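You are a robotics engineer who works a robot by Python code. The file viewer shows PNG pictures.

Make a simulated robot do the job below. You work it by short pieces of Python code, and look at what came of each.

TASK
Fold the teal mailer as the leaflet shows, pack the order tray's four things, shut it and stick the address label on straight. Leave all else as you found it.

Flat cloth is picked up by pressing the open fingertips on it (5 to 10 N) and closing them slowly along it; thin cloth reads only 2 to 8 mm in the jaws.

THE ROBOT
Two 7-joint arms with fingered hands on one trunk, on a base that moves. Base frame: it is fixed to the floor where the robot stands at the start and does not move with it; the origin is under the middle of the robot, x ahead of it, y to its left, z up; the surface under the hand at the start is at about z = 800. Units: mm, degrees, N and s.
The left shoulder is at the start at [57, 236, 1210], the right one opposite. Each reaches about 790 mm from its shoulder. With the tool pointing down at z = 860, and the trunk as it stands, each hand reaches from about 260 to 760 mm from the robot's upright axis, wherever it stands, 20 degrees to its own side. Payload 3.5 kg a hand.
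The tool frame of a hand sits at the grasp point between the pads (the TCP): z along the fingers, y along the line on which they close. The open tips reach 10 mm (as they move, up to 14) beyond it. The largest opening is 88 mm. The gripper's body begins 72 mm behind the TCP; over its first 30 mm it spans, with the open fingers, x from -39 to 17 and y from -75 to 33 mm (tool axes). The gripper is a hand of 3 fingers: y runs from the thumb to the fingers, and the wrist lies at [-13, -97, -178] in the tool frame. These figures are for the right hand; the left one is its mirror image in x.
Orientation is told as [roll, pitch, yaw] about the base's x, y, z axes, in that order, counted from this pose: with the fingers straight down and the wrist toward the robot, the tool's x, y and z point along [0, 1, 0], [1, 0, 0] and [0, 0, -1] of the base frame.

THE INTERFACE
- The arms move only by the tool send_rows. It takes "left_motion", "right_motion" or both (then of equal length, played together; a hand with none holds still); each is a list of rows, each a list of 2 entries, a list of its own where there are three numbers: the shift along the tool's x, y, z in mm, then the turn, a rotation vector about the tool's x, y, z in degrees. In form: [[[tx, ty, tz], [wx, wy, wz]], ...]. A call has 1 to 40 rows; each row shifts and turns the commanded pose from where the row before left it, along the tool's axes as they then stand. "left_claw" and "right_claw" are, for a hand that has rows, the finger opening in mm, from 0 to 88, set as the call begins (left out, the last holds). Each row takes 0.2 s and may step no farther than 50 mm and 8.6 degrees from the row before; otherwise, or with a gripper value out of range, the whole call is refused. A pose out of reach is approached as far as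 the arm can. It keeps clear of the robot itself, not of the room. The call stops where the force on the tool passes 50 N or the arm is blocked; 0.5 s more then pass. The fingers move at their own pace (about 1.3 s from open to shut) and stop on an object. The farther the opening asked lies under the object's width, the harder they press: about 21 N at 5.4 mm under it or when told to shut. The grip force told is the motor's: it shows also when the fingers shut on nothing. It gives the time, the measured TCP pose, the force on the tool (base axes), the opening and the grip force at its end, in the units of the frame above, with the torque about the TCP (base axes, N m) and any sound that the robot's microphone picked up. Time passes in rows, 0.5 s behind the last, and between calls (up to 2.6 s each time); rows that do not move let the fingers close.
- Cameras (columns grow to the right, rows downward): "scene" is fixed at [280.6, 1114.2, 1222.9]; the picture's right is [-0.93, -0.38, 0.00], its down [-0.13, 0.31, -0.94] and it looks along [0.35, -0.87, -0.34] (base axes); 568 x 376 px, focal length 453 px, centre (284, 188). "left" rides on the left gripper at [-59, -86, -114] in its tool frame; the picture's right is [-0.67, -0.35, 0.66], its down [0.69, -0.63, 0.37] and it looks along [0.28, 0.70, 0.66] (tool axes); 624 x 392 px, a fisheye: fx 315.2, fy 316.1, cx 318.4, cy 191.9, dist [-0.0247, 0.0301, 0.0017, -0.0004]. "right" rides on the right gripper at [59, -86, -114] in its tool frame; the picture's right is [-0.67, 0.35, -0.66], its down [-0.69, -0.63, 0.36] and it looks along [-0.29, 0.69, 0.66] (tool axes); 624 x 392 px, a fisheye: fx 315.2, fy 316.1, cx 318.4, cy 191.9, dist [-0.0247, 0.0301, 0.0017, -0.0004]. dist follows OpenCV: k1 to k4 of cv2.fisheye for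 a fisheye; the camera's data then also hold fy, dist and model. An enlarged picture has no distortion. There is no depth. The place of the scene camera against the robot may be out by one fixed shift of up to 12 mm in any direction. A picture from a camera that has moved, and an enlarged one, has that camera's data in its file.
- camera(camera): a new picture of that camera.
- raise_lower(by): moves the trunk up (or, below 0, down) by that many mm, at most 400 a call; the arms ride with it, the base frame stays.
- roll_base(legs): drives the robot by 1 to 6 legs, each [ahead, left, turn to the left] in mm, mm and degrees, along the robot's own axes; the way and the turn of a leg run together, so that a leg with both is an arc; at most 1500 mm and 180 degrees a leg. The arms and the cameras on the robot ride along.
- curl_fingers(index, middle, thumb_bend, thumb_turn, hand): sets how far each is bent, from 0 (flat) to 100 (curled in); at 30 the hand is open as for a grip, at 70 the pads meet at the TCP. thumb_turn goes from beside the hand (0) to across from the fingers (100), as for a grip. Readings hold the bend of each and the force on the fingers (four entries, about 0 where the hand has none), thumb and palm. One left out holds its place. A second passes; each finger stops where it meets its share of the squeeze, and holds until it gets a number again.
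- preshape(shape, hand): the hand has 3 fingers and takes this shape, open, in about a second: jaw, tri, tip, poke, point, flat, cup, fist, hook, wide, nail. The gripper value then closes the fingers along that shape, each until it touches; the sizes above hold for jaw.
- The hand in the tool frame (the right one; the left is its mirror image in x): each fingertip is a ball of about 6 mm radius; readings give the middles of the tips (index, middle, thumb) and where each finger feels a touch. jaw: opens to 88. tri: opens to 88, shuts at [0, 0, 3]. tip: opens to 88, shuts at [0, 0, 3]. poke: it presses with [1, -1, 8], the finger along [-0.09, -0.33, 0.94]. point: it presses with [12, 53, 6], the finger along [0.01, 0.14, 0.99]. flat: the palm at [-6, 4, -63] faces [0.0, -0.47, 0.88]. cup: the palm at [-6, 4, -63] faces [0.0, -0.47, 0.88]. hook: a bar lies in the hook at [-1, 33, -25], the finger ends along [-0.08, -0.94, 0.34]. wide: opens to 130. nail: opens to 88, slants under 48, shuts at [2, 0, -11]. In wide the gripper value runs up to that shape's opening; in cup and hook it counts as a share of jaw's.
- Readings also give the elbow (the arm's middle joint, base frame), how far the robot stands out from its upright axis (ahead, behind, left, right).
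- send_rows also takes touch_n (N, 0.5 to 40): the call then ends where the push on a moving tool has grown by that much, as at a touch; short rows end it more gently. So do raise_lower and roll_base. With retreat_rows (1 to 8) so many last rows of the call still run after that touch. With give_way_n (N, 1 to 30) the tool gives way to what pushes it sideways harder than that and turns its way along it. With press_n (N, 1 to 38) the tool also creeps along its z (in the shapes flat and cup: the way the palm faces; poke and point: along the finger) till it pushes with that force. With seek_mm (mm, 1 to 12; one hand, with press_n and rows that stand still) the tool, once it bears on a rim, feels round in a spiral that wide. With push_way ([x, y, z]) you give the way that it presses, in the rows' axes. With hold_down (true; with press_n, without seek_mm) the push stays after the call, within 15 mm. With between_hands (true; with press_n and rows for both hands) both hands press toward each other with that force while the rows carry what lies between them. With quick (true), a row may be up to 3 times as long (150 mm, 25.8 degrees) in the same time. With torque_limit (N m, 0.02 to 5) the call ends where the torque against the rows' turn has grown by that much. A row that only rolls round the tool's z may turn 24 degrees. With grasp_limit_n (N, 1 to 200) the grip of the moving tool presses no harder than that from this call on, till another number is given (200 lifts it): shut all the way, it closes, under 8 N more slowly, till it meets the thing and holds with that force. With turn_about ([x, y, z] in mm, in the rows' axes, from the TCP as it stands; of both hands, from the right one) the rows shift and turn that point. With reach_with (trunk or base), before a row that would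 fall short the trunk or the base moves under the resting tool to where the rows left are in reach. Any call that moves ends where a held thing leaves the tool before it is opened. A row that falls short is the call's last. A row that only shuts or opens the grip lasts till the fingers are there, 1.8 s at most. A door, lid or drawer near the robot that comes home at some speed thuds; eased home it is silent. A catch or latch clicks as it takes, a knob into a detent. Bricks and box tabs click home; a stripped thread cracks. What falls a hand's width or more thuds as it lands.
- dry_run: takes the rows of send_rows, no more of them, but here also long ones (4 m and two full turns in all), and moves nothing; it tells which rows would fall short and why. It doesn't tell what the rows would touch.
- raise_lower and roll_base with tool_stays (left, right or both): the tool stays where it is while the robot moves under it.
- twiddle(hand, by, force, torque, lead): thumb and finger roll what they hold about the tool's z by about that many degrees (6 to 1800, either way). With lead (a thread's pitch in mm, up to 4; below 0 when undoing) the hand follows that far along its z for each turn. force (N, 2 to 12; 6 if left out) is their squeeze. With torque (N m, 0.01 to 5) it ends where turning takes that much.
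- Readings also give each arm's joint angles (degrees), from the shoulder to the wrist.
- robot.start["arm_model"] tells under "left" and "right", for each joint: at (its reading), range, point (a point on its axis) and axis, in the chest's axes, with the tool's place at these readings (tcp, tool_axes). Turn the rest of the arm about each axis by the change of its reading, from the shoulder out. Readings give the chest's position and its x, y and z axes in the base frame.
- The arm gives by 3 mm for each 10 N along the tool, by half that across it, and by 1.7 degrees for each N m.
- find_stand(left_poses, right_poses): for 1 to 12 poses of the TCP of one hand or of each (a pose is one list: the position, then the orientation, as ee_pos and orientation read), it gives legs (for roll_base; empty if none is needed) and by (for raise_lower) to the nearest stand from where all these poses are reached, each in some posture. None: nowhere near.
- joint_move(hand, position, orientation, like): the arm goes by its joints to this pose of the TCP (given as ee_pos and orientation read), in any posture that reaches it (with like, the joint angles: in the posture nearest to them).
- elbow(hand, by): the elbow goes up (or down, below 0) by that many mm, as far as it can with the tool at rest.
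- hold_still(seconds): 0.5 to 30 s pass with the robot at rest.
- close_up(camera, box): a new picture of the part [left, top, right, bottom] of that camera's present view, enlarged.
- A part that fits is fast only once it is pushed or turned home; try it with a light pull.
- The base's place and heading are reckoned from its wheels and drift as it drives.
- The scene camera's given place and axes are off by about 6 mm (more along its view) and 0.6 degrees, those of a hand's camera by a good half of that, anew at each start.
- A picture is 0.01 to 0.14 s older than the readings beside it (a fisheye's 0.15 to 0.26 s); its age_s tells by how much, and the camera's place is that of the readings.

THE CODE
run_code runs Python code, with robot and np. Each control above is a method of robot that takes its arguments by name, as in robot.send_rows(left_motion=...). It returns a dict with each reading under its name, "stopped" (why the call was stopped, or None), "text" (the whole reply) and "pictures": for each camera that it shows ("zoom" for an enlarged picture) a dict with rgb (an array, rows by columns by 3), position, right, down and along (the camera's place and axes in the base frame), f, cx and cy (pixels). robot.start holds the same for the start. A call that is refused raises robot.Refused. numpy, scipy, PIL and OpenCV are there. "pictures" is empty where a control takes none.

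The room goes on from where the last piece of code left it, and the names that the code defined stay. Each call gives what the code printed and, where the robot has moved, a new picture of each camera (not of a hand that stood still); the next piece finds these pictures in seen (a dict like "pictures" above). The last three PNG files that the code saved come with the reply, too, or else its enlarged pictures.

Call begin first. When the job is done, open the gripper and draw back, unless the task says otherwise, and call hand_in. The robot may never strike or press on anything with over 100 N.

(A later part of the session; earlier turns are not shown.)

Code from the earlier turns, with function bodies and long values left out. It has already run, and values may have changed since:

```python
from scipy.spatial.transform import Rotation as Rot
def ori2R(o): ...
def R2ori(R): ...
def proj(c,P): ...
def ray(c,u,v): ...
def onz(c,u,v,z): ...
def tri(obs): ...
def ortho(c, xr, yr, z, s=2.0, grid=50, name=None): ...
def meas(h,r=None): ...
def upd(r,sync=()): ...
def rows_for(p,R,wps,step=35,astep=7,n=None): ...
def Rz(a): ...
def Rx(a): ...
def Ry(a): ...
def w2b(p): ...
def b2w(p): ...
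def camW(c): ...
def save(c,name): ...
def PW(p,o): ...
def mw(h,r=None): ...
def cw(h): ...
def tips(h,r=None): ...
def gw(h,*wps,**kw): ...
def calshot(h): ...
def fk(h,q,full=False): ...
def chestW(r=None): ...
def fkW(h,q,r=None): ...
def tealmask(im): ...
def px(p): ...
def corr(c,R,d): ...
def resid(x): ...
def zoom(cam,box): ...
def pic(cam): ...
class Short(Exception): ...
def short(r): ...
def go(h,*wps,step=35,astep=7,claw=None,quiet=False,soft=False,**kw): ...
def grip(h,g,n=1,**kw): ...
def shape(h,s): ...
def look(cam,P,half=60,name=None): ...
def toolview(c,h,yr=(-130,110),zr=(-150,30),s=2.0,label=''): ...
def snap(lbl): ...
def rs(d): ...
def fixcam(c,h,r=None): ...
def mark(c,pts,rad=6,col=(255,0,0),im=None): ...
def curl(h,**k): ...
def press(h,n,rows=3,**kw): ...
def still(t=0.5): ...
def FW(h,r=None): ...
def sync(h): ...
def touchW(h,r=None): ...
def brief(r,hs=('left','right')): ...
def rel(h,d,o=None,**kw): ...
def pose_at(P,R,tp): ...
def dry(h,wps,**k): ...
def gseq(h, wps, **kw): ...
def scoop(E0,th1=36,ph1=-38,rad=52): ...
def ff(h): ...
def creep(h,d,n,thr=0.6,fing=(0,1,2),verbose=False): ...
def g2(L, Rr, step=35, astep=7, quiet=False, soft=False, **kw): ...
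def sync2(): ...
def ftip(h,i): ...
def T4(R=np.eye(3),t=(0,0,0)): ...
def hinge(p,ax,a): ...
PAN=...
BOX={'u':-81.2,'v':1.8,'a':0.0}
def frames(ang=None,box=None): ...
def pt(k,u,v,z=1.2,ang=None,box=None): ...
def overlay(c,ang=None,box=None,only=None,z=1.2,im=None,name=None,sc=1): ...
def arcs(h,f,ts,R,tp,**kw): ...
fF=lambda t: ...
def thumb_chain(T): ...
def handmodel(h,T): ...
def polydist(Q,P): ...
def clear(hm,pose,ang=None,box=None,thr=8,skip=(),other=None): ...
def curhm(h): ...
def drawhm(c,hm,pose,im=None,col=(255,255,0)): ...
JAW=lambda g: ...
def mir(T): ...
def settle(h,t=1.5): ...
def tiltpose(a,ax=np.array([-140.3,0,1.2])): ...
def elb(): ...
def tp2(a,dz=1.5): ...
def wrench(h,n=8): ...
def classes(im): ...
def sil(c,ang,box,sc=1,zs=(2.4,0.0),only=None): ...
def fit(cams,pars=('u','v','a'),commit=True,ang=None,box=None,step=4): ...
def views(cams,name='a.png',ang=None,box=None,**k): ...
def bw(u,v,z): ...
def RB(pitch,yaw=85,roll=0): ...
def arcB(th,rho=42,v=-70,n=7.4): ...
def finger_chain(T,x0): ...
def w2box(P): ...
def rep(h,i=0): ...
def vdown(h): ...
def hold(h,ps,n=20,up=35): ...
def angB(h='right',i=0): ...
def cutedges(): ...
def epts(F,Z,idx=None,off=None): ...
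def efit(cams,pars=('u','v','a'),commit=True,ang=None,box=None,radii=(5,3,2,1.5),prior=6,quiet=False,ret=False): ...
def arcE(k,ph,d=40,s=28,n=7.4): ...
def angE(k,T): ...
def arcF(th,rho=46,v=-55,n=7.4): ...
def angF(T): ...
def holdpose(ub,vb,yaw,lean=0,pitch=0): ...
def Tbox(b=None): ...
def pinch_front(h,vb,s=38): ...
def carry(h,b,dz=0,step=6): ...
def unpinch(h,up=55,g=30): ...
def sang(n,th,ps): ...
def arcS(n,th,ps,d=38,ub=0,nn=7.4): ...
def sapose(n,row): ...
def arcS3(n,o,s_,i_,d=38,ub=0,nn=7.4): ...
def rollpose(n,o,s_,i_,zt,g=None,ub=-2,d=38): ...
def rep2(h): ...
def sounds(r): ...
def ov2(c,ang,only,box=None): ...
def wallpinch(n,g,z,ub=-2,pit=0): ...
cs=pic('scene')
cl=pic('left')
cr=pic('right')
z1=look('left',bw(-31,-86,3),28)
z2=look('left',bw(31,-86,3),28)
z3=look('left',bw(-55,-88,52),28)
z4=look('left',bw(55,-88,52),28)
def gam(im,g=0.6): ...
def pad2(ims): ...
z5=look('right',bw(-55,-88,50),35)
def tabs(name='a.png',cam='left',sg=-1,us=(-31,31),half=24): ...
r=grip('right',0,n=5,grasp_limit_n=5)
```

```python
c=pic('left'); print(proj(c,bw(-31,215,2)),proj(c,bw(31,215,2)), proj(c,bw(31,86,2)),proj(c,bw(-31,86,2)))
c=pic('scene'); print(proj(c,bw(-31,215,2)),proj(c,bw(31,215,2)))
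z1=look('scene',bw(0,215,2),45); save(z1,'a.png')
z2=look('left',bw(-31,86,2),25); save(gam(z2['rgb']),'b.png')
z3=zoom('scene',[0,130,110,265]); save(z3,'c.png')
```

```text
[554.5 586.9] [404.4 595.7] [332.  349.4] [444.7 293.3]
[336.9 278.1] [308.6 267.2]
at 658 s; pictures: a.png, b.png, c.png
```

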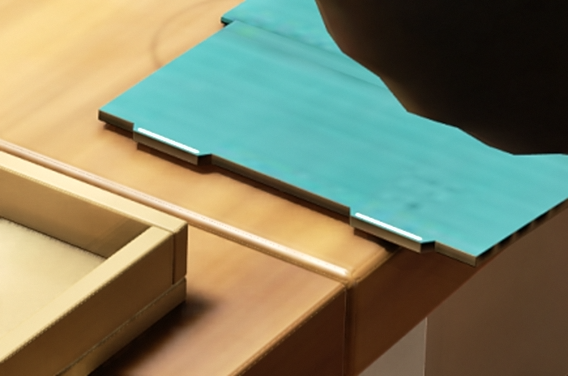

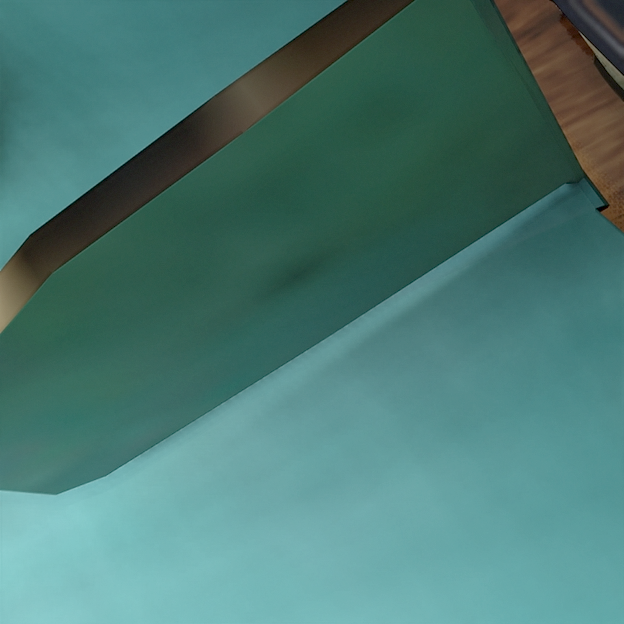

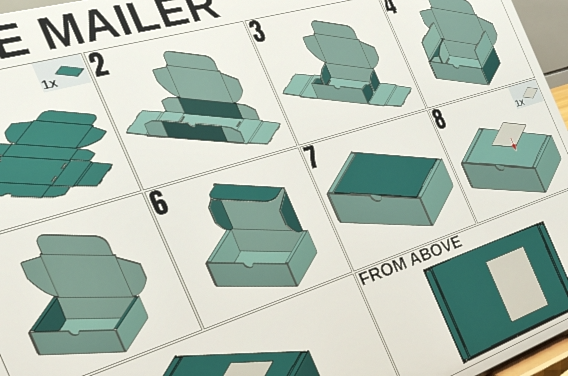

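```python
print(mw('left'), mw('right'))
P=pt('beL',90,125,1.2); print(P,w2box(P))
for g in (24,):
    ps=pose_at(P,RB(0,-90),[0,0,3])
    print(clear(handmodel('left',JAW(g)),ps,thr=15))
```

```text
(array([-133.4,   38. ,   12.7]), array([[ 1. ,  0.1,  0. ],
       [ 0.1, -1. , -0. ],
       [ 0. ,  0. , -1. ]])) (array([-158.7,  -86.2,   12.4]), array([[-1. ,  0.1,  0. ],
       [ 0.1,  1. ,  0. ],
       [ 0. ,  0. , -1. ]]))
[-114.1   92.2   36.9] [29.8 92.4 36.9]
{'idx-beL': 12.1, 'midtip-beL': 11.3, 'idxtip-beL': 10.5, 'thumbtip-beL': 10.8, 'wrist-dL': 13.5}
at 658 s; pictures: none, as the robot has not moved
```

```python
r=grip('right',0,n=3,grasp_limit_n=10); sounds(r); rep2('right')
sync('left'); r=rel('left',[0,0,30],soft=True,step=15); rep2('right')
sync('left')
ps=pose_at(bw(22,92.5,30),RB(0,-90),[0,0,3])
print(clear(handmodel('left',JAW(30)),ps,thr=12))
p,R=cw('left')
gw('left',(np.r_[p[:2],82],R),claw=30)
gw('left',(ps[0]+[-6,0,52],ps[1]))
rep2('left'); rep2('right')
cl=pic('left'); cr=pic('right'); 
efit([cl,cr],pars=('u','v','a','B','beL','feL','F','lid'),commit=False)
views([cl,cr],'a.png')
```

```text
tips(box) [ -8.1 -79.7   9.9] [ -2.6 -98.3   9.3] gap 12.0 ff [3.8 3.1 7.4] F [-0.  -0.4  4.5]
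t=659.9 l: p=[-134.2   41.9   33.7] o=[  0.1   0.1 -84.7] F=[-0.1 -0.   0.5] gap=40.1 ff=[0.0, 0.1, 0.0, 0.0, 0.0, 0.0]
  tips(box) [ -8.6 -78.9  10. ] [ -3.2 -97.5   9.4] gap 11.2 ff [3.7 3.  7.6] F [ 0.6 -0.6  3.4]
{}
t=661.2 l: p=[-135.3   40.4   83.4] o=[ -0.    0.1 -84.7] F=[ 0.6  0.4 -0.1] gap=32.1 ff=[0.0, 0.0, 0.0, 0.0, 0.0, 0.1]
t=662.1 l: p=[-130.5   93.9   86.4] o=[  0.1  -0.1 -93.7] F=[-0.9 -0.  -0.1] gap=28.8 ff=[0.1, 0.0, 0.0, 0.1, 0.1, 0.0]
  tips(box) [ 8.1 72.7 81.9] [ 13.  114.3  83.2] gap 28.8 ff [0.1 0.  0.1] F [-0.9 -0.  -0.1]
  tips(box) [ -7.9 -80.7  10.6] [ -3.9 -98.6  10.9] gap 9.9 ff [6.6 2.7 7.4] F [ 0.2 -0.5  4.2]
efit {'u': '-149.0~0.1', 'v': '4.1~0.2', 'a': '-3.9~0.0', 'B': '82.2~0.3', 'beL': '85.1~0.4', 'feL': '82.3~0.5', 'F': '86.1~0.6', 'lid': '-1.2~0.4'} n 268 med 0.68
at 662 s; pictures: scene, left, a.png
```

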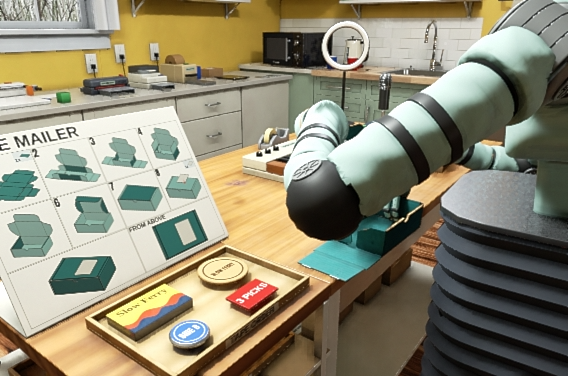

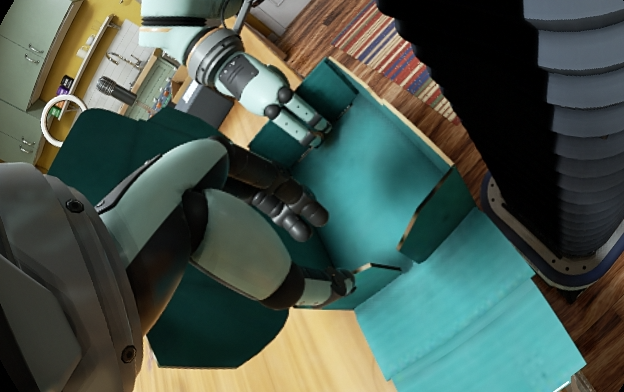

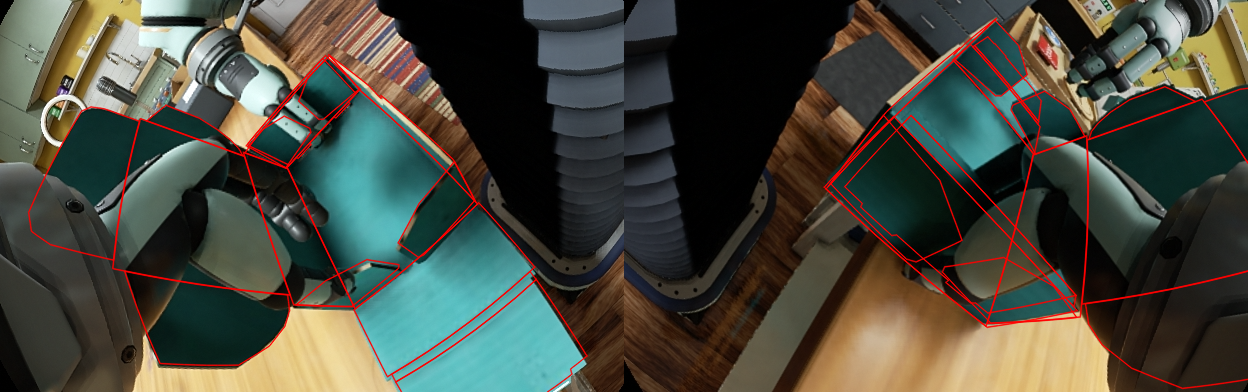

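```python
efit([cl,cr],pars=('u','v','a','B','beL','feL','F','lid'),quiet=True)
P=pt('beL',84,127,1.2); print(w2box(P))
ps=pose_at(P,RB(0,-90),[0,0,3])
gw('left',ps,step=15)
r=grip('left',0,n=6,grasp_limit_n=8); rep2('left'); rep2('right')
def rotabout(pose,P0,ax,deg):
    Q=Rot.from_rotvec(np.asarray(ax,float)/np.linalg.norm(ax)*np.radians(deg)).as_matrix(); return (P0+Q@(pose[0]-P0),Q@pose[1])
axB=Rz(BOX['a'])@np.array([0,-1,0.]); PB=bw(59.3,0,1.2)
p0=cw('left')
for d in (3,6):
    r=gw('left',rotabout(p0,PB,axB,d),step=3,astep=1.5); sounds(r); rep2('left'); rep2('right')
cl=pic('left'); cr=pic('right'); 
efit([cl,cr],pars=('u','v','a','B','beL','feL','F','lid'),commit=False)
zs=tabs('a.png')
```

```text
[26.4 93.5 30.6]
t=663.3 l: p=[-117.    93.5   34. ] o=[  0.   -0.1 -93.7] F=[ 0.2  0.1 -0.1] gap=28.8 ff=[0.0, 0.1, 0.0, 0.0, 0.0, 0.1]
  tips(box) [21.  89.4 30.7] [26.3 99.5 32.8] gap 0.1 ff [5.4 2.1 7.1] F [-0.1  0.   0.2]
  tips(box) [ -9.4 -82.7  10.3] [  -4.9 -100.7   10.9] gap 9.9 ff [6.6 2.6 7.5] F [ 0.3 -0.6  4.3]
t=666.9 l: p=[-117.8   94.2   33. ] o=[  3.    0.1 -94. ] F=[ 0.5 -0.5  1.7] gap=0.1 ff=[5.9, 1.5, 0.0, 0.0, 7.8, 0.0] touch=[[-121.4, 95.9, 28.7], [-107.6, 92.3, 30.3], [-117.6, 98.4, 31.8]]
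  tips(box) [20.5 90.  29.4] [ 25.7 100.   31.7] gap 0.1 ff [5.9 1.5 7.8] F [ 0.5 -0.5  1.7]
  tips(box) [ -9.4 -82.6  11. ] [  -4.9 -100.6   10.9] gap 9.9 ff [6.3 2.8 7.5] F [ 0.1 -1.9  4.3]
t=667.9 l: p=[-118.8   95.3   32.3] o=[  5.8   0.2 -93.9] F=[ 0.6 -0.2  5.2] gap=0.1 ff=[6.7, 1.3, 0.1, 0.0, 8.0, 0.0] touch=[[-122.6, 97.3, 28.6], [-108.2, 95.4, 31.2], [-118.7, 99.7, 30.5]]
  tips(box) [19.6 91.  28.4] [ 23.4 101.6  30.1] gap 0.1 ff [6.7 1.3 8. ] F [ 0.6 -0.2  5.2]
  tips(box) [ -9.4 -82.6  11. ] [ -3.8 -99.6  10.9] gap 9.9 ff [6.4 2.7 7.4] F [-0.  -1.3  4.2]
efit {'u': '-149.2~0.1', 'v': '3.8~0.2', 'a': '-3.8~0.0', 'B': '82.1~0.2', 'beL': '83.9~0.4', 'feL': '85.1~0.6', 'F': '86.7~0.4', 'lid': '0.1~0.3'} n 253 med 0.47
at 668 s; pictures: scene, left, a.png
```

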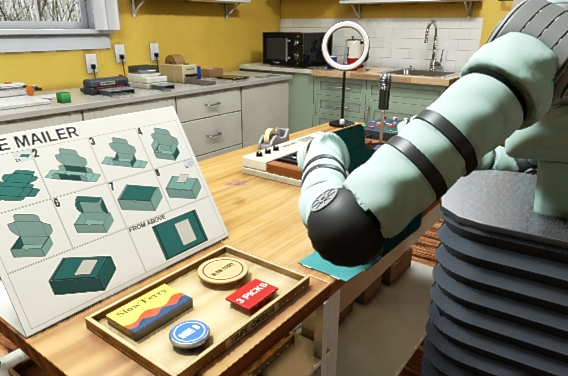

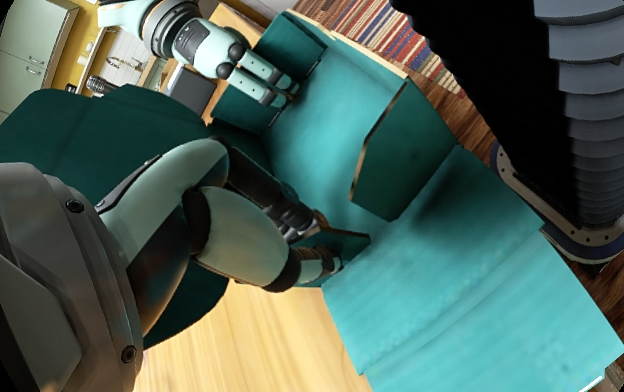

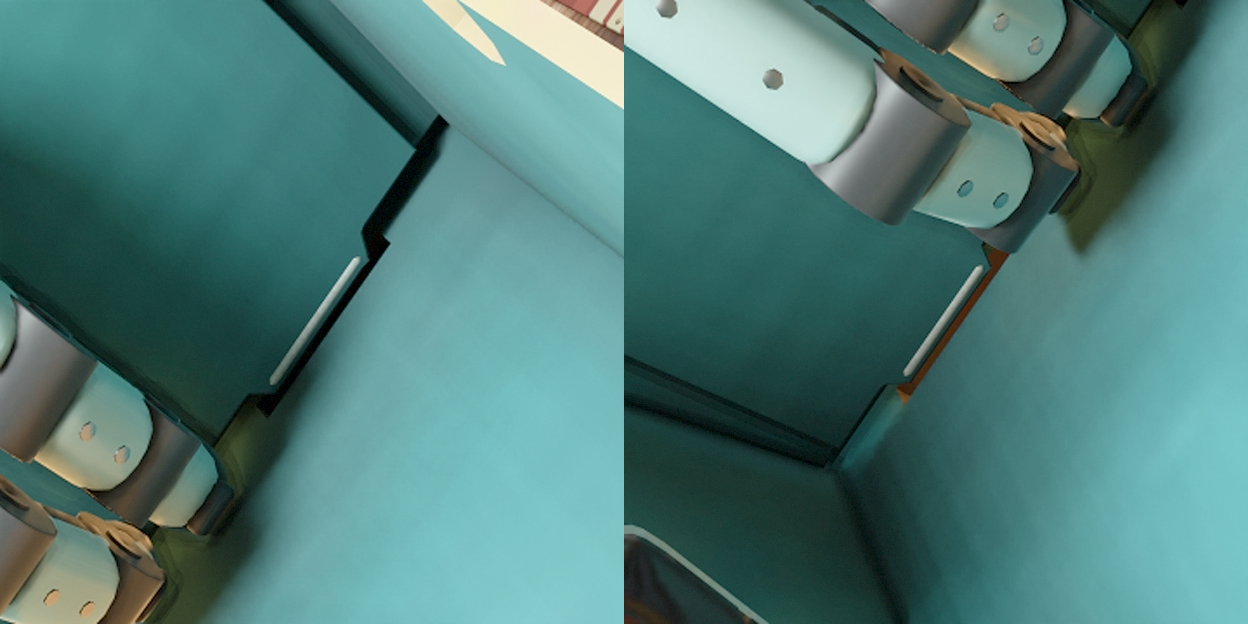

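```python
r=grip('right',22,n=5); sounds(r); rep2('left'); rep2('right')
cl=pic('left'); cr=pic('right'); 
efit([cl,cr],pars=('u','v','a','B','beL','feL','F','lid'),commit=False)
zs=tabs('a.png')
z=look('left',bw(0,-88,30),80); save(gam(z['rgb']),'b.png')
```

```text
tips(box) [18.6 91.8 27.5] [ 22.9 101.3  28. ] gap 0.1 ff [6.4 1.9 7.9] F [ 0.2 -0.2  2.3]
  tips(box) [ -8.4 -73.4  10.3] [  -2.7 -109.9   10.9] gap 24.2 ff [0.  2.6 0. ] F [0.1 0.3 2.8]
efit {'u': '-149.9~0.1', 'v': '4.1~0.2', 'a': '-4.2~0.0', 'B': '83.5~0.3', 'beL': '82.0~0.4', 'feL': '84.7~0.6', 'F': '86.6~0.5', 'lid': '0.5~0.4'} n 245 med 0.69
at 671 s; pictures: scene, right, a.png, b.png
```

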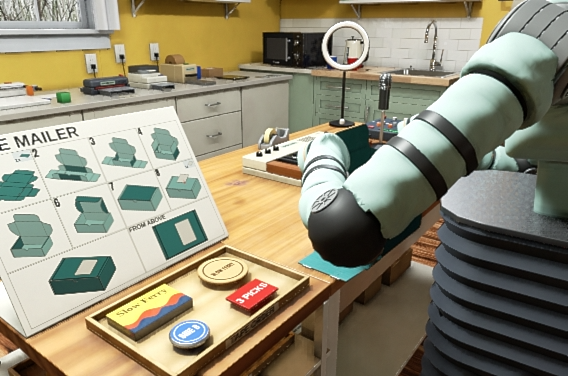

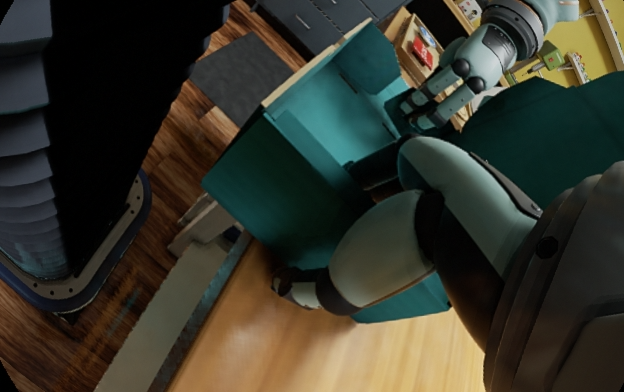

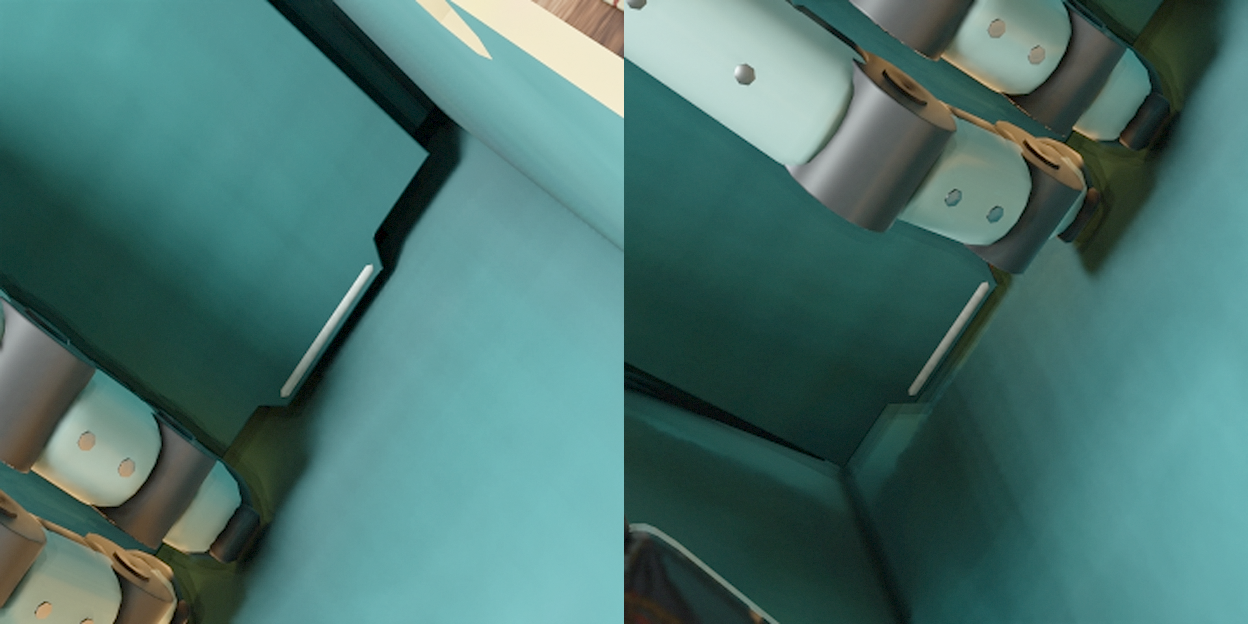

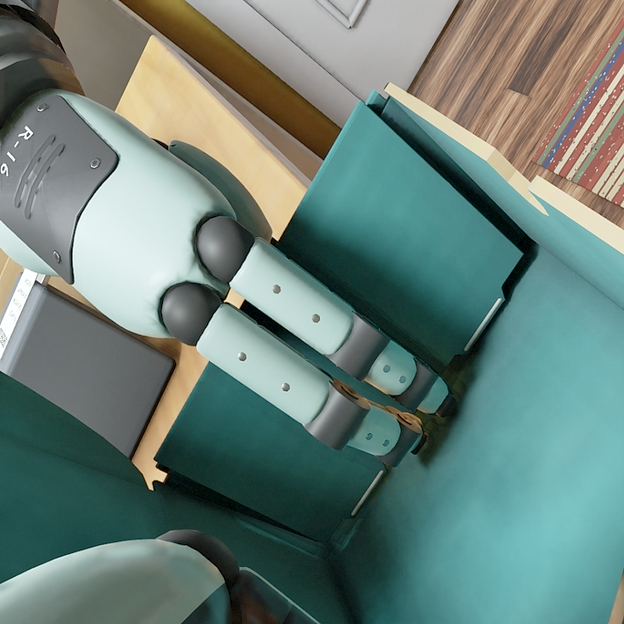

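```python
for d in (9,12):
    r=gw('left',rotabout(p0,PB,axB,d),step=3,astep=1.5); sounds(r); rep2('left'); rep2('right')
    cl=pic('left'); cr=pic('right'); 
    efit([cl,cr],pars=('u','v','a','B','beL','feL','F','lid'),commit=False)
zs=tabs('a.png')
z=look('left',bw(0,-88,30),80); save(gam(z['rgb']),'b.png')
```

```text
t=671.7 l: p=[-121.1   95.2   29.3] o=[  9.   0. -94.] F=[-0.5 -0.5  0.7] gap=0.1 ff=[6.5, 1.6, 0.1, 0.1, 7.8, 0.0] touch=[[-124.4, 97.4, 26.1], [-110.6, 92.9, 28.1], [-121.2, 99.1, 27.6]]
  tips(box) [17.  91.7 25.8] [ 21.7 101.7  27.7] gap 0.1 ff [6.5 1.6 7.8] F [-0.5 -0.5  0.7]
  tips(box) [ -7.9 -74.2   9.8] [  -3.1 -109.5   11.3] gap 21.8 ff [4.9 0.4 0.1] F [0.3 1.2 5.6]
efit {'u': '-149.5~0.1', 'v': '3.6~0.2', 'a': '-4.1~0.0', 'B': '81.7~0.4', 'beL': '83.9~0.5', 'feL': '82.2~0.5', 'F': '84.7~0.4', 'lid': '1.4~0.7'} n 199 med 0.67
t=672.4 l: p=[-122.    95.2   27.4] o=[ 11.6   0.2 -94.2] F=[0.7 0.2 1.7] gap=0.1 ff=[6.2, 1.8, 0.1, 0.1, 7.9, 0.1] touch=[[-125.6, 98.0, 24.4], [-111.9, 92.8, 26.5], [-122.0, 99.8, 25.2]]
  tips(box) [16.3 91.7 23.7] [ 20.9 101.6  25.8] gap 0.1 ff [6.2 1.8 7.9] F [0.7 0.2 1.7]
  tips(box) [ -7.9 -72.7  10.1] [  -2.6 -108.9   11. ] gap 23.5 ff [2.7 0.2 0.1] F [0.8 1.2 2.3]
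efit {'u': '-150.1~0.1', 'v': '2.9~0.2', 'a': '-4.1~0.0', 'B': '79.9~0.4', 'beL': '84.9~0.6', 'feL': '81.2~0.5', 'F': '84.3~0.4', 'lid': '1.3~0.6'} n 194 med 0.61
at 672 s; pictures: scene, left, a.png, b.png
```

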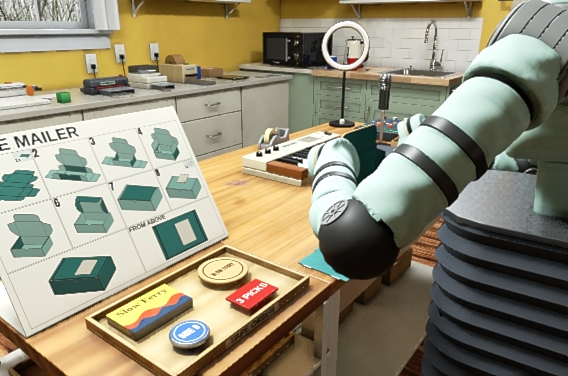

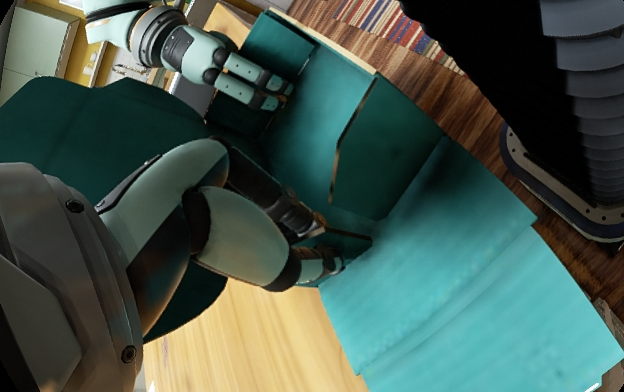

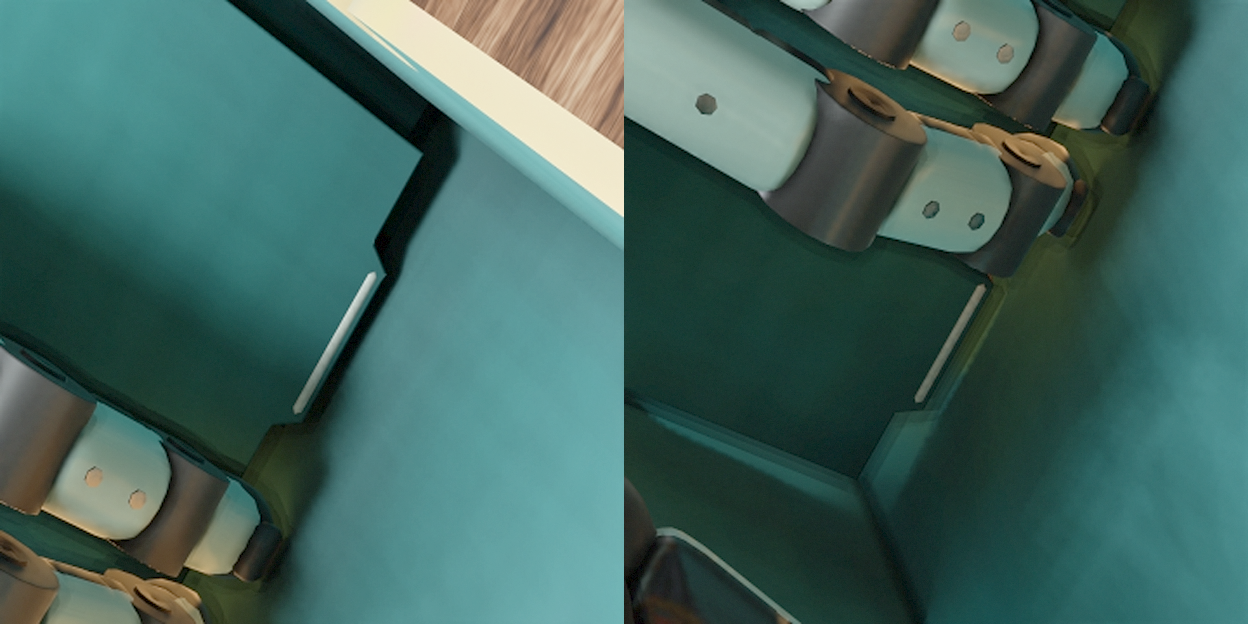

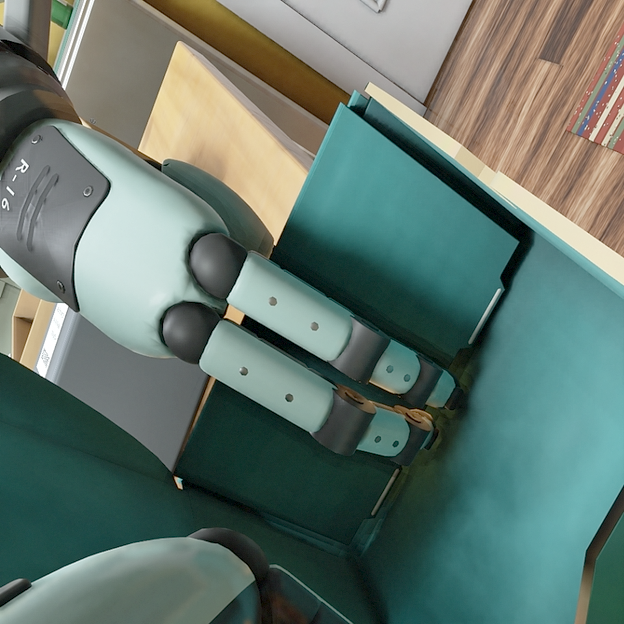

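```python
efit([cl,cr],pars=('u','v','a','B','beL','feL','F','lid'),ang={'B':90},commit=True)
views([cl,cr],'b.png')
sync('right')
ps=wallpinch('R',9,13); print(ps[0],cw('right')[0])
gw('right',ps,step=5)
r=grip('right',0,n=6,grasp_limit_n=25); sounds(r); rep2('right'); rep2('left')
zs=tabs('a.png')
```

```text
efit {'u': '-149.9~0.1', 'v': '3.1~0.2', 'a': '-3.9~0.0', 'B': '90.3~0.2', 'beL': '81.0~0.4', 'feL': '81.6~0.5', 'F': '84.3~0.4', 'lid': '0.9~0.3'} n 244 med 0.48
[-158.   -85.9   15.8] [-157.9  -86.    13.3]
t=673.1 r: p=[-158.   -86.1   13.3] o=[ 0.2  0.1 85.9] F=[1.1 1.4 2.3] gap=23.5 ff=[2.9, 0.1, 0.1, 0.1, 0.1, 0.1] touch=[[-165.4, -68.4, 3.5], None, None]
  tips(box) [ -5.9 -78.6  10.3] [ -3.  -94.2  11.9] gap 12.1 ff [13.5  3.8 15.5] F [-0.1 -0.3  1.7]
  tips(box) [17.1 90.6 24.9] [ 22.  101.   25.5] gap 0.1 ff [7.1 0.5 8.2] F [-0.3  0.3  2.2]
at 675 s; pictures: scene, right, b.png, a.png
```

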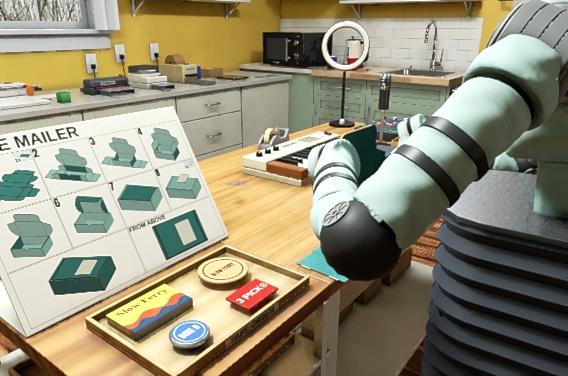

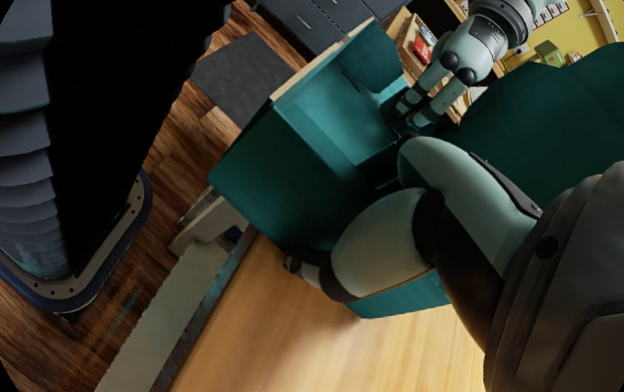

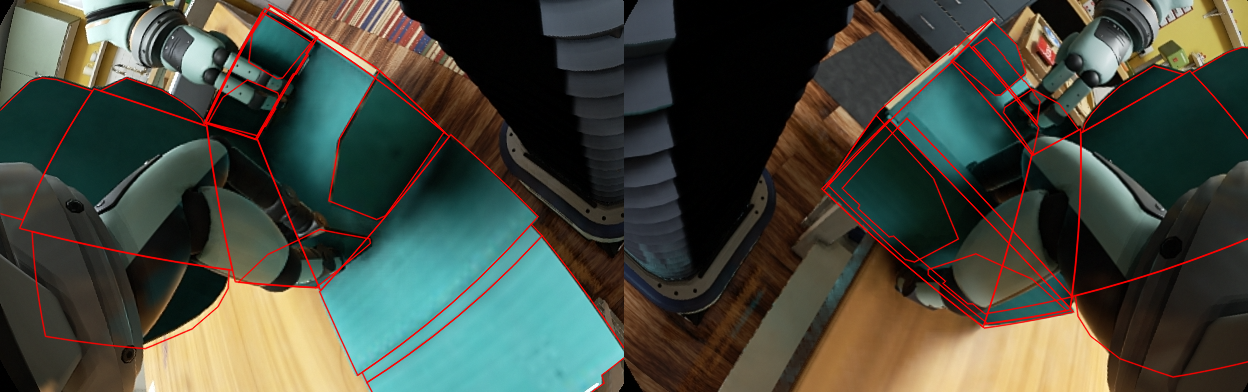

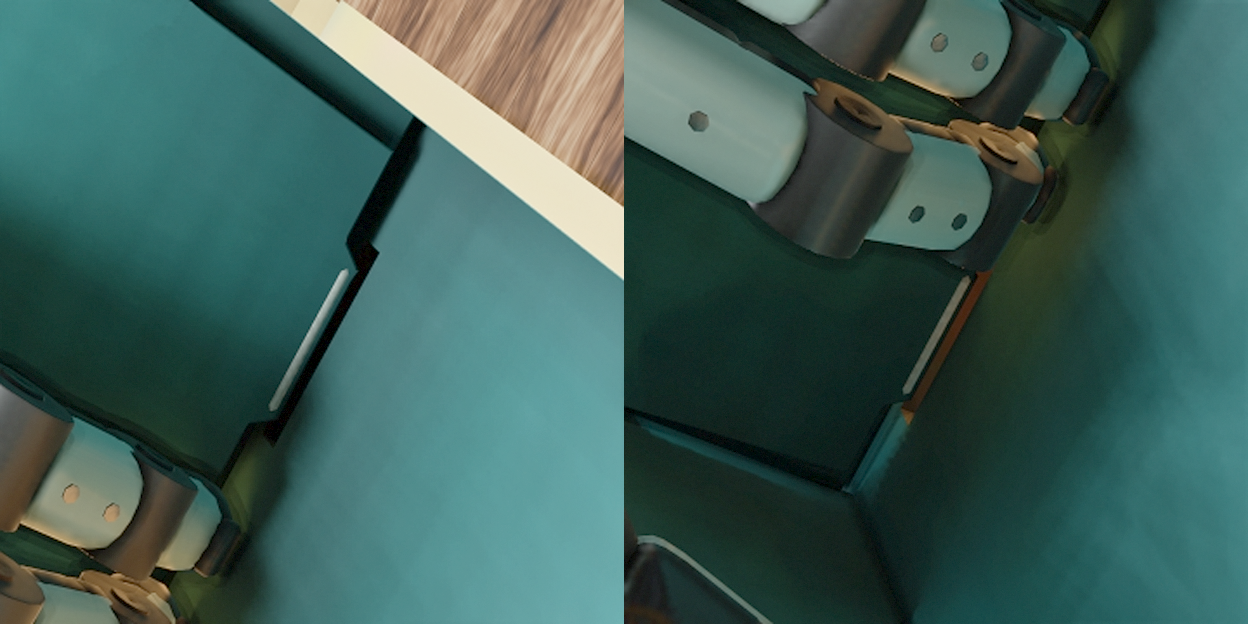

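```python
oth=(curhm('right'),cw('right'))
hm=handmodel('left',JAW(0))
res=[]
for ub in (-36,-42,-48,36,42):
  for yaw in (-20,-45,-70,-90,-110):
    for pit in (0,-15,-30,-45):
      for roll in (-30,-15,0,15,30):
        R=RB(pit,yaw,roll); T=np.array(JAW(0))*[-1,1,1]
        low=np.argmin((T@R.T)[:,2])
        ps=pose_at(bw(ub,-87,68),R,T[low])
        c=clear(hm,ps,thr=30,other=oth,skip=[(a,b) for a in('idxtip','midtip','thumbtip') for b in ('sR','iR','oR','feR','beR')])
        N,P,Rr=hm; X=ps[0]+P@R.T
        res.append((min(c.values()) if c else 30,ub,yaw,pit,roll,low,min(c,key=c.get) if c else '',round((X[:,0]-Rr).min())))
res.sort(key=lambda x:-x[0])
for x in res[:40]: print(x)
```

```text
(13.1, -42, -90, -45, 15, np.int64(2), 'thumb-sR', -277)
(12.8, -42, -70, -30, 15, np.int64(2), 'thumb-sR', -331)
(12.4, -36, -90, -45, 30, np.int64(2), 'thumb-sR', -271)
(12.4, -42, -90, -30, 15, np.int64(2), 'midtip-F', -287)
(12.4, -48, -70, -15, 15, np.int64(2), 'thumbtip-F', -340)
(12.4, -48, -90, -45, 0, np.int64(2), 'thumbtip-F', -278)
(12.3, -42, -70, -15, 15, np.int64(2), 'mid-other', -334)
(12.0, -42, -70, -15, 30, np.int64(2), 'thumb-sR', -348)
(12.0, -48, -70, -30, 15, np.int64(2), 'thumbtip-F', -337)
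(12.0, -48, -70, -45, 0, np.int64(2), 'thumbtip-F', -328)
(11.7, -36, -90, -30, 30, np.int64(2), 'idxtip-other', -291)
(11.7, -42, -90, -15, 15, np.int64(2), 'midtip-F', -298)
(11.7, -48, -90, -30, 0, np.int64(2), 'midtip-F', -279)
(11.5, -36, -90, -45, 15, np.int64(2), 'idxtip-other', -271)
(11.4, -48, -70, -15, 30, np.int64(2), 'thumbtip-F', -354)
(11.2, -42, -70, -45, 15, np.int64(2), 'thumb-sR', -325)
(11.2, -48, -45, 0, 30, np.int64(2), 'mid-other', -379)
(11.0, -36, -110, -30, 30, np.int64(2), 'midtip-F', -246)
(11.0, -42, -90, -45, 0, np.int64(2), 'mid-other', -272)
(11.0, -48, -70, -30, 0, np.int64(2), 'mid-other', -325)
(10.6, -42, -70, -30, 30, np.int64(2), 'thumb-sR', -336)
(10.6, -42, -90, -30, 30, np.int64(2), 'midtip-F', -297)
(10.6, -48, -45, -30, 15, np.int64(2), 'thumbtip-F', -376)
(10.5, -48, -70, -45, 15, np.int64(2), 'thumbtip-F', -331)
(10.4, -36, -70, -45, 15, np.int64(2), 'idxtip-other', -319)
(10.4, -42, -90, -45, 30, np.int64(2), 'midtip-F', -277)
(10.4, -48, -45, -15, 30, np.int64(2), 'thumbtip-F', -388)
(10.4, -48, -70, -30, 30, np.int64(2), 'thumbtip-F', -342)
(10.4, -48, -90, -45, 15, np.int64(2), 'midtip-F', -283)
(10.3, -48, -45, -45, 0, np.int64(2), 'thumbtip-F', -372)
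(10.2, -36, -70, -30, 30, np.int64(2), 'idxtip-other', -330)
(10.2, -36, -90, -30, 15, np.int64(2), 'idxtip-other', -281)
(9.9, -42, -45, -30, 15, np.int64(2), 'mid-other', -370)
(9.8, -48, -90, -15, 0, np.int64(2), 'midtip-F', -281)
(9.7, -36, -70, 0, 30, np.int64(0), 'mid-sR', -348)
(9.7, -42, -70, 0, 30, np.int64(0), 'mid-sR', -354)
(9.6, -42, -45, -15, 30, np.int64(2), 'thumb-sR', -382)
(9.5, -36, -70, -45, 30, np.int64(2), 'thumb-iR', -314)
(9.5, -36, -90, -15, 15, np.int64(2), 'idxtip-other', -292)
(9.5, -42, -70, -45, 30, np.int64(2), 'thumb-iR', -320)
at 675 s; pictures: none, as the robot has not moved
```

```python
r=grip('right',0,n=3,grasp_limit_n=10); rep2('right')
r=press('right',10,rows=6,hold_down=True,push_way=vdown('right')); rep2('right')
r=grip('left',26,n=4); sync('left')
p,R=cw('left'); gw('left',(p+[-14,0,62],R),step=20)
R=RB(-15,-90,13); TH=(np.array(JAW(0))*[-1,1,1])[2]
ps=pose_at(bw(-43,-87,68),R,TH)
print(dry('left',[(ps[0]+[0,60,20],R),(ps[0]+[0,0,14],R),ps]))
gw('left',(ps[0]+[0,70,22],R),claw=0,grasp_limit_n=25)
settle('left',1.0)
rep2('right')
cl=pic('left'); cr=pic('right'); 
efit([cl,cr],pars=('u','v','a','B','F','lid','oR','sR','iR'),commit=False)
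views([cl,cr],'b.png')
zs=tabs('a.png')
```

```text
tips(box) [ -7.2 -77.4   9. ] [ -2.1 -94.2  11.6] gap 11.4 ff [6.3 1.7 7.1] F [-0.1 -0.7 -0.2]
t=677.5 r: p=[-158.2  -85.1   11.7] o=[ 0.2  0.  85.9] F=[-0.5 -0.7  8.5] gap=10.7 ff=[10.6, 2.0, 0.0, 0.0, 8.7, 0.0] touch=[[-163.9, -75.7, 5.1], [-148.5, -79.6, 8.5], [-157.9, -87.2, 10.4]]
  tips(box) [ -7.5 -77.7   9.9] [ -2.8 -94.5   9.5] gap 10.7 ff [10.6  2.   8.7] F [-0.5 -0.7  8.5]
t=681.3 l: p=[-138.1   92.7   88.5] o=[ 12.   -0.1 -93.9] F=[ 1.2 -0.1  1.8] gap=25.3 ff=[0.0, 0.0, 0.1, 0.0, 0.0, 0.1]
7 every row is in reach
left fingertips at the last pose, as now bent (base frame): [[339.0, 104.0, 869.0], [353.0, 100.0, 873.0], [357.0, 138.0, 861.0]]
{'stopped': None, 'text': 'every row is in reach\nleft fingertips at the last pose, as now bent (base frame): [[339.0, 104.0, 869.0], [353.0, 100.0, 873.0], [357.0, 138.0, 861.0]]', 'every row is in reach': '', 'left fingertips at the last pose, as now bent (base frame)': [[339.0, 104.0, 869.0], [353.0, 100.0, 873.0], [357.0, 138.0, 861.0]], 'pictures': {}}
t=682.7 l: p=[-199.   -16.7   93.9] o=[ 13.5 -14.1 -97.5] F=[-0.5  0.3  0.1] gap=0.2 ff=[0.1, 0.0, 0.0, 0.0, 0.0, 0.0]
left [[-4.4, -0.1, 2.7], [9.4, 4.4, 3.0], [3.7, 0.6, 1.5]] [71.0, 71.0, 70.0, 100.0] 0.2
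  tips(box) [ -7.3 -77.8  10.1] [ -2.6 -94.6   9.7] gap 10.2 ff [13.8  1.8  8.2] F [-0.4 -0.1  9.5]
efit {'u': '-149.6~0.1', 'v': '7.1~0.3', 'a': '-4.1~0.1', 'B': '91.3~0.3', 'F': '87.2~0.2', 'lid': '-0.6~0.5', 'oR': '92.9~0.6', 'sR': '85.0~4.6', 'iR': '98.0~4.0'} n 145 med 0.32
at 684 s; pictures: scene, left, b.png, a.png
```

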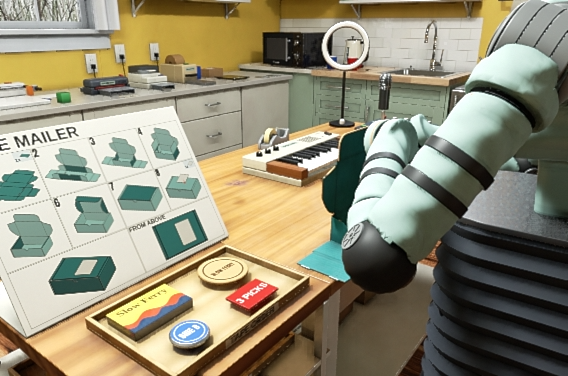

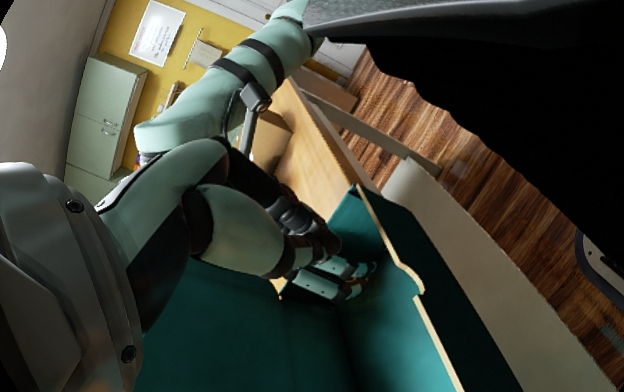

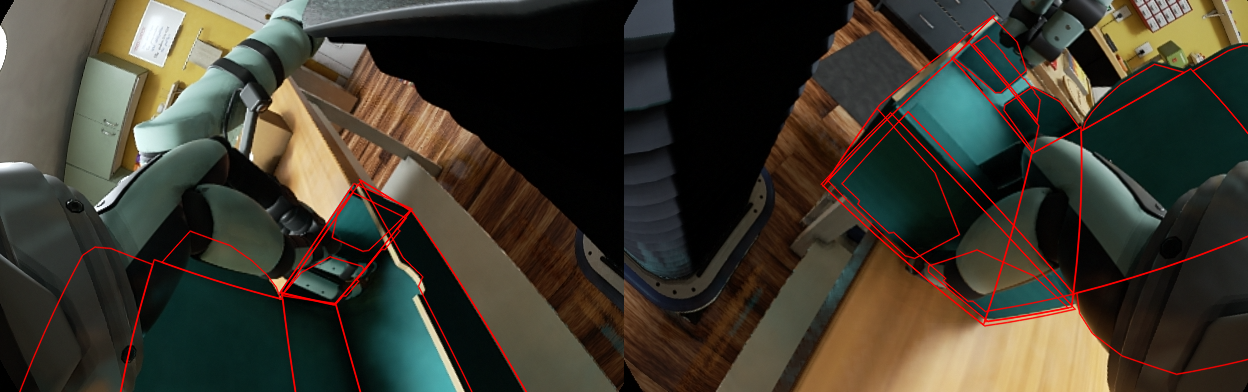

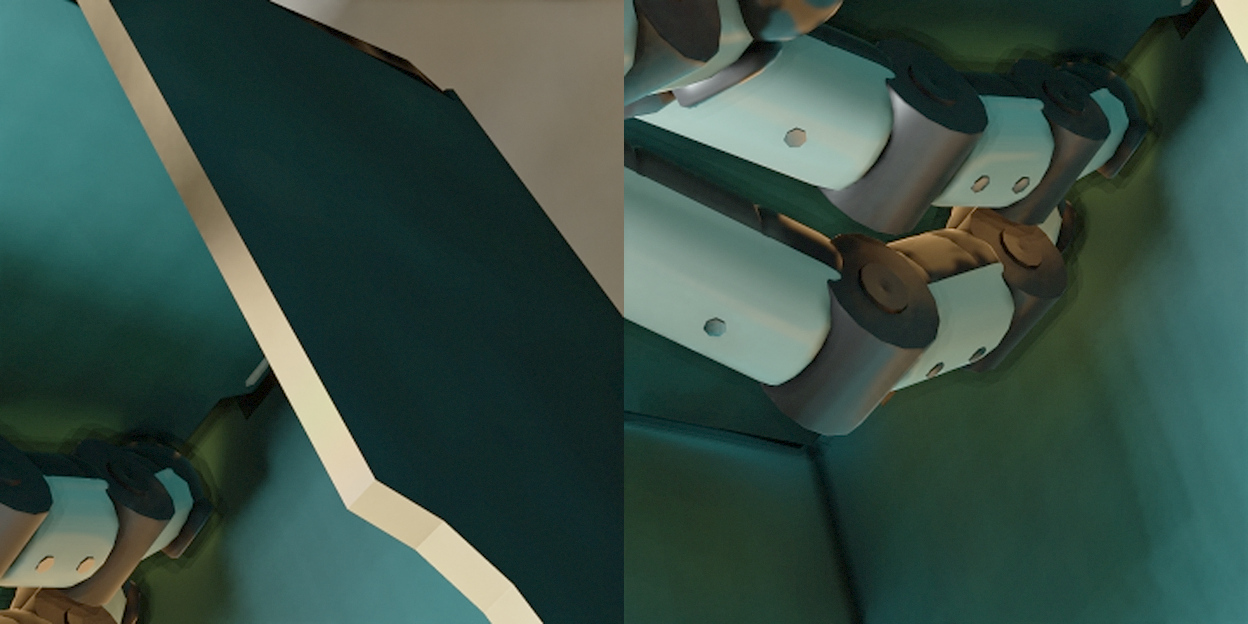

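```python
efit([cl,cr],pars=('u','v','a','B','F','lid','oR','sR','iR'),quiet=True)
S=pt('sR',-43,-156.5,0); print(w2box(S))
R=RB(-15,-90,13)
ps=pose_at(S+[0,0,7],R,[0,-2,3])
print(clear(curhm('left'),ps,thr=15,other=(curhm('right'),cw('right'))))
gw('left',(ps[0]+[0,0,10],R),step=15)
rep2('left')
z1=look('right',S,40); z2=look('left',S,40)
save(gam(pad2([z1['rgb'],z2['rgb']])),'a.png')
```

```text
[-43.  -84.5  61.5]
{'idxtip-F': 10.4, 'midtip-feR': 9.9, 'idxtip-feR': 6.4, 'thumbtip-feR': 9.6, 'midtip-oR': 6.0, 'idxtip-oR': 2.5, 'thumbtip-oR': 5.5, 'midtip-sR': 5.0, 'idxtip-sR': 0.8, 'thumbtip-sR': 4.0, 'midtip-iR': 7.4, 'idxtip-iR': 2.1, 'thumbtip-iR': 5.2, 'midtip-other': 12.9, 'mid-other': 11.1}
t=685.2 l: p=[-201.4  -76.4   79. ] o=[ 13.3 -14.8 -97.3] F=[-0.8 -0.3 -0.8] gap=0.2 ff=[0.1, 0.0, 0.0, 0.0, 0.0, 0.0]
  tips(box) [-49.4 -85.   74.8] [-44.4 -89.9  79.6] gap 0.2 ff [0.1 0.  0. ] F [-0.8 -0.3 -0.8]
at 686 s; pictures: scene, left, a.png
```

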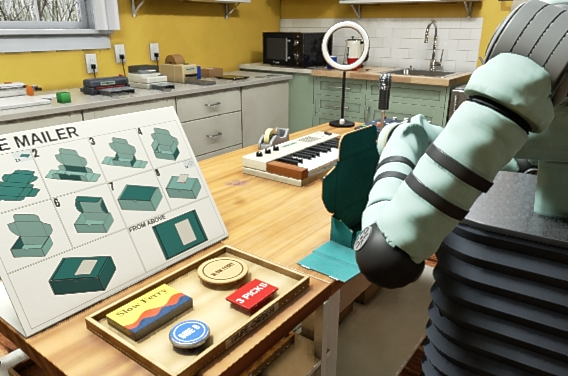

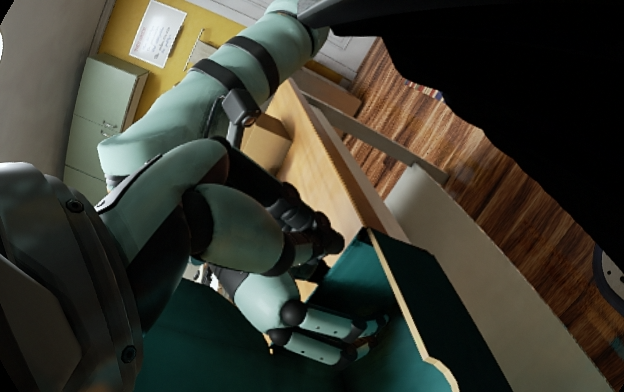

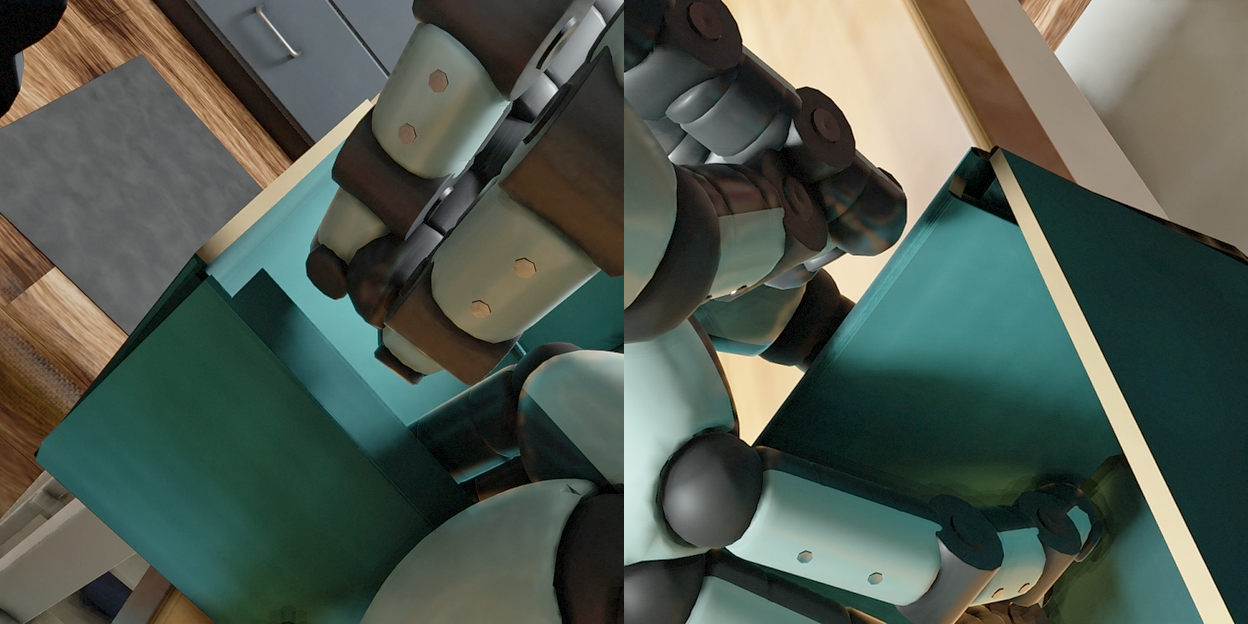

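```python
p,R=cw('left'); gw('left',(p+[5,-1,-4],R),step=6,quiet=True)
for i in range(8):
    r=rel('left',[0,0,-1.5],quiet=True,soft=True); sounds(r)
    print(i,w2box(tips('left')[0]),ff('left'),FW('left'),'|',FW('right'),ff('right'))
    if FW('left')[2]>12: break
print(touchW('left'))
z1=look('right',S,40); z2=look('left',bw(-25,-86,10),40)
save(gam(pad2([z1['rgb'],z2['rgb']])),'a.png')
```

```text
0 [-44.5 -84.4  70.6] [0.  0.1 0. ] [-0.1 -0.4  0. ] | [-0.1 -0.  10.3] [15.5  1.6  8.2]
1 [-44.  -81.6  68.4] [0.  0.  0.1] [0.1 0.1 0.4] | [-0.4 -0.4  9.7] [15.6  1.8  8.1]
2 [-43.1 -84.   69. ] [0.1 0.1 0. ] [-0.8  0.6  0.4] | [-0.4 -0.4  9.5] [15.7  1.7  8.2]
3 [-44.3 -81.7  67.5] [0.1 0.  0. ] [0.6 0.  1. ] | [-0.1 -0.6 11.1] [15.7  1.8  8.4]
4 [-45.3 -81.   67.3] [0.1 0.  0.1] [ 2.3 -1.2  3.8] | [-0.2  0.2 10.1] [15.7  2.   8.1]
5 [-43.9 -81.6  66.5] [0. 0. 0.] [-2.4  0.2  7.9] | [ 0.9 -0.7  9. ] [15.9  1.9  8.1]
6 [-43.8 -81.7  66.4] [0.1 0.1 0. ] [-0.5  0.6 11.5] | [1.1 0.3 9.4] [15.8  2.   8. ]
7 [-44.2 -81.8  66.3] [0. 0. 0.] [-0.3  0.5 13.5] | [1.6 0.8 9.4] [15.7  2.1  8.1]
[]
at 694 s; pictures: scene, left, a.png
```

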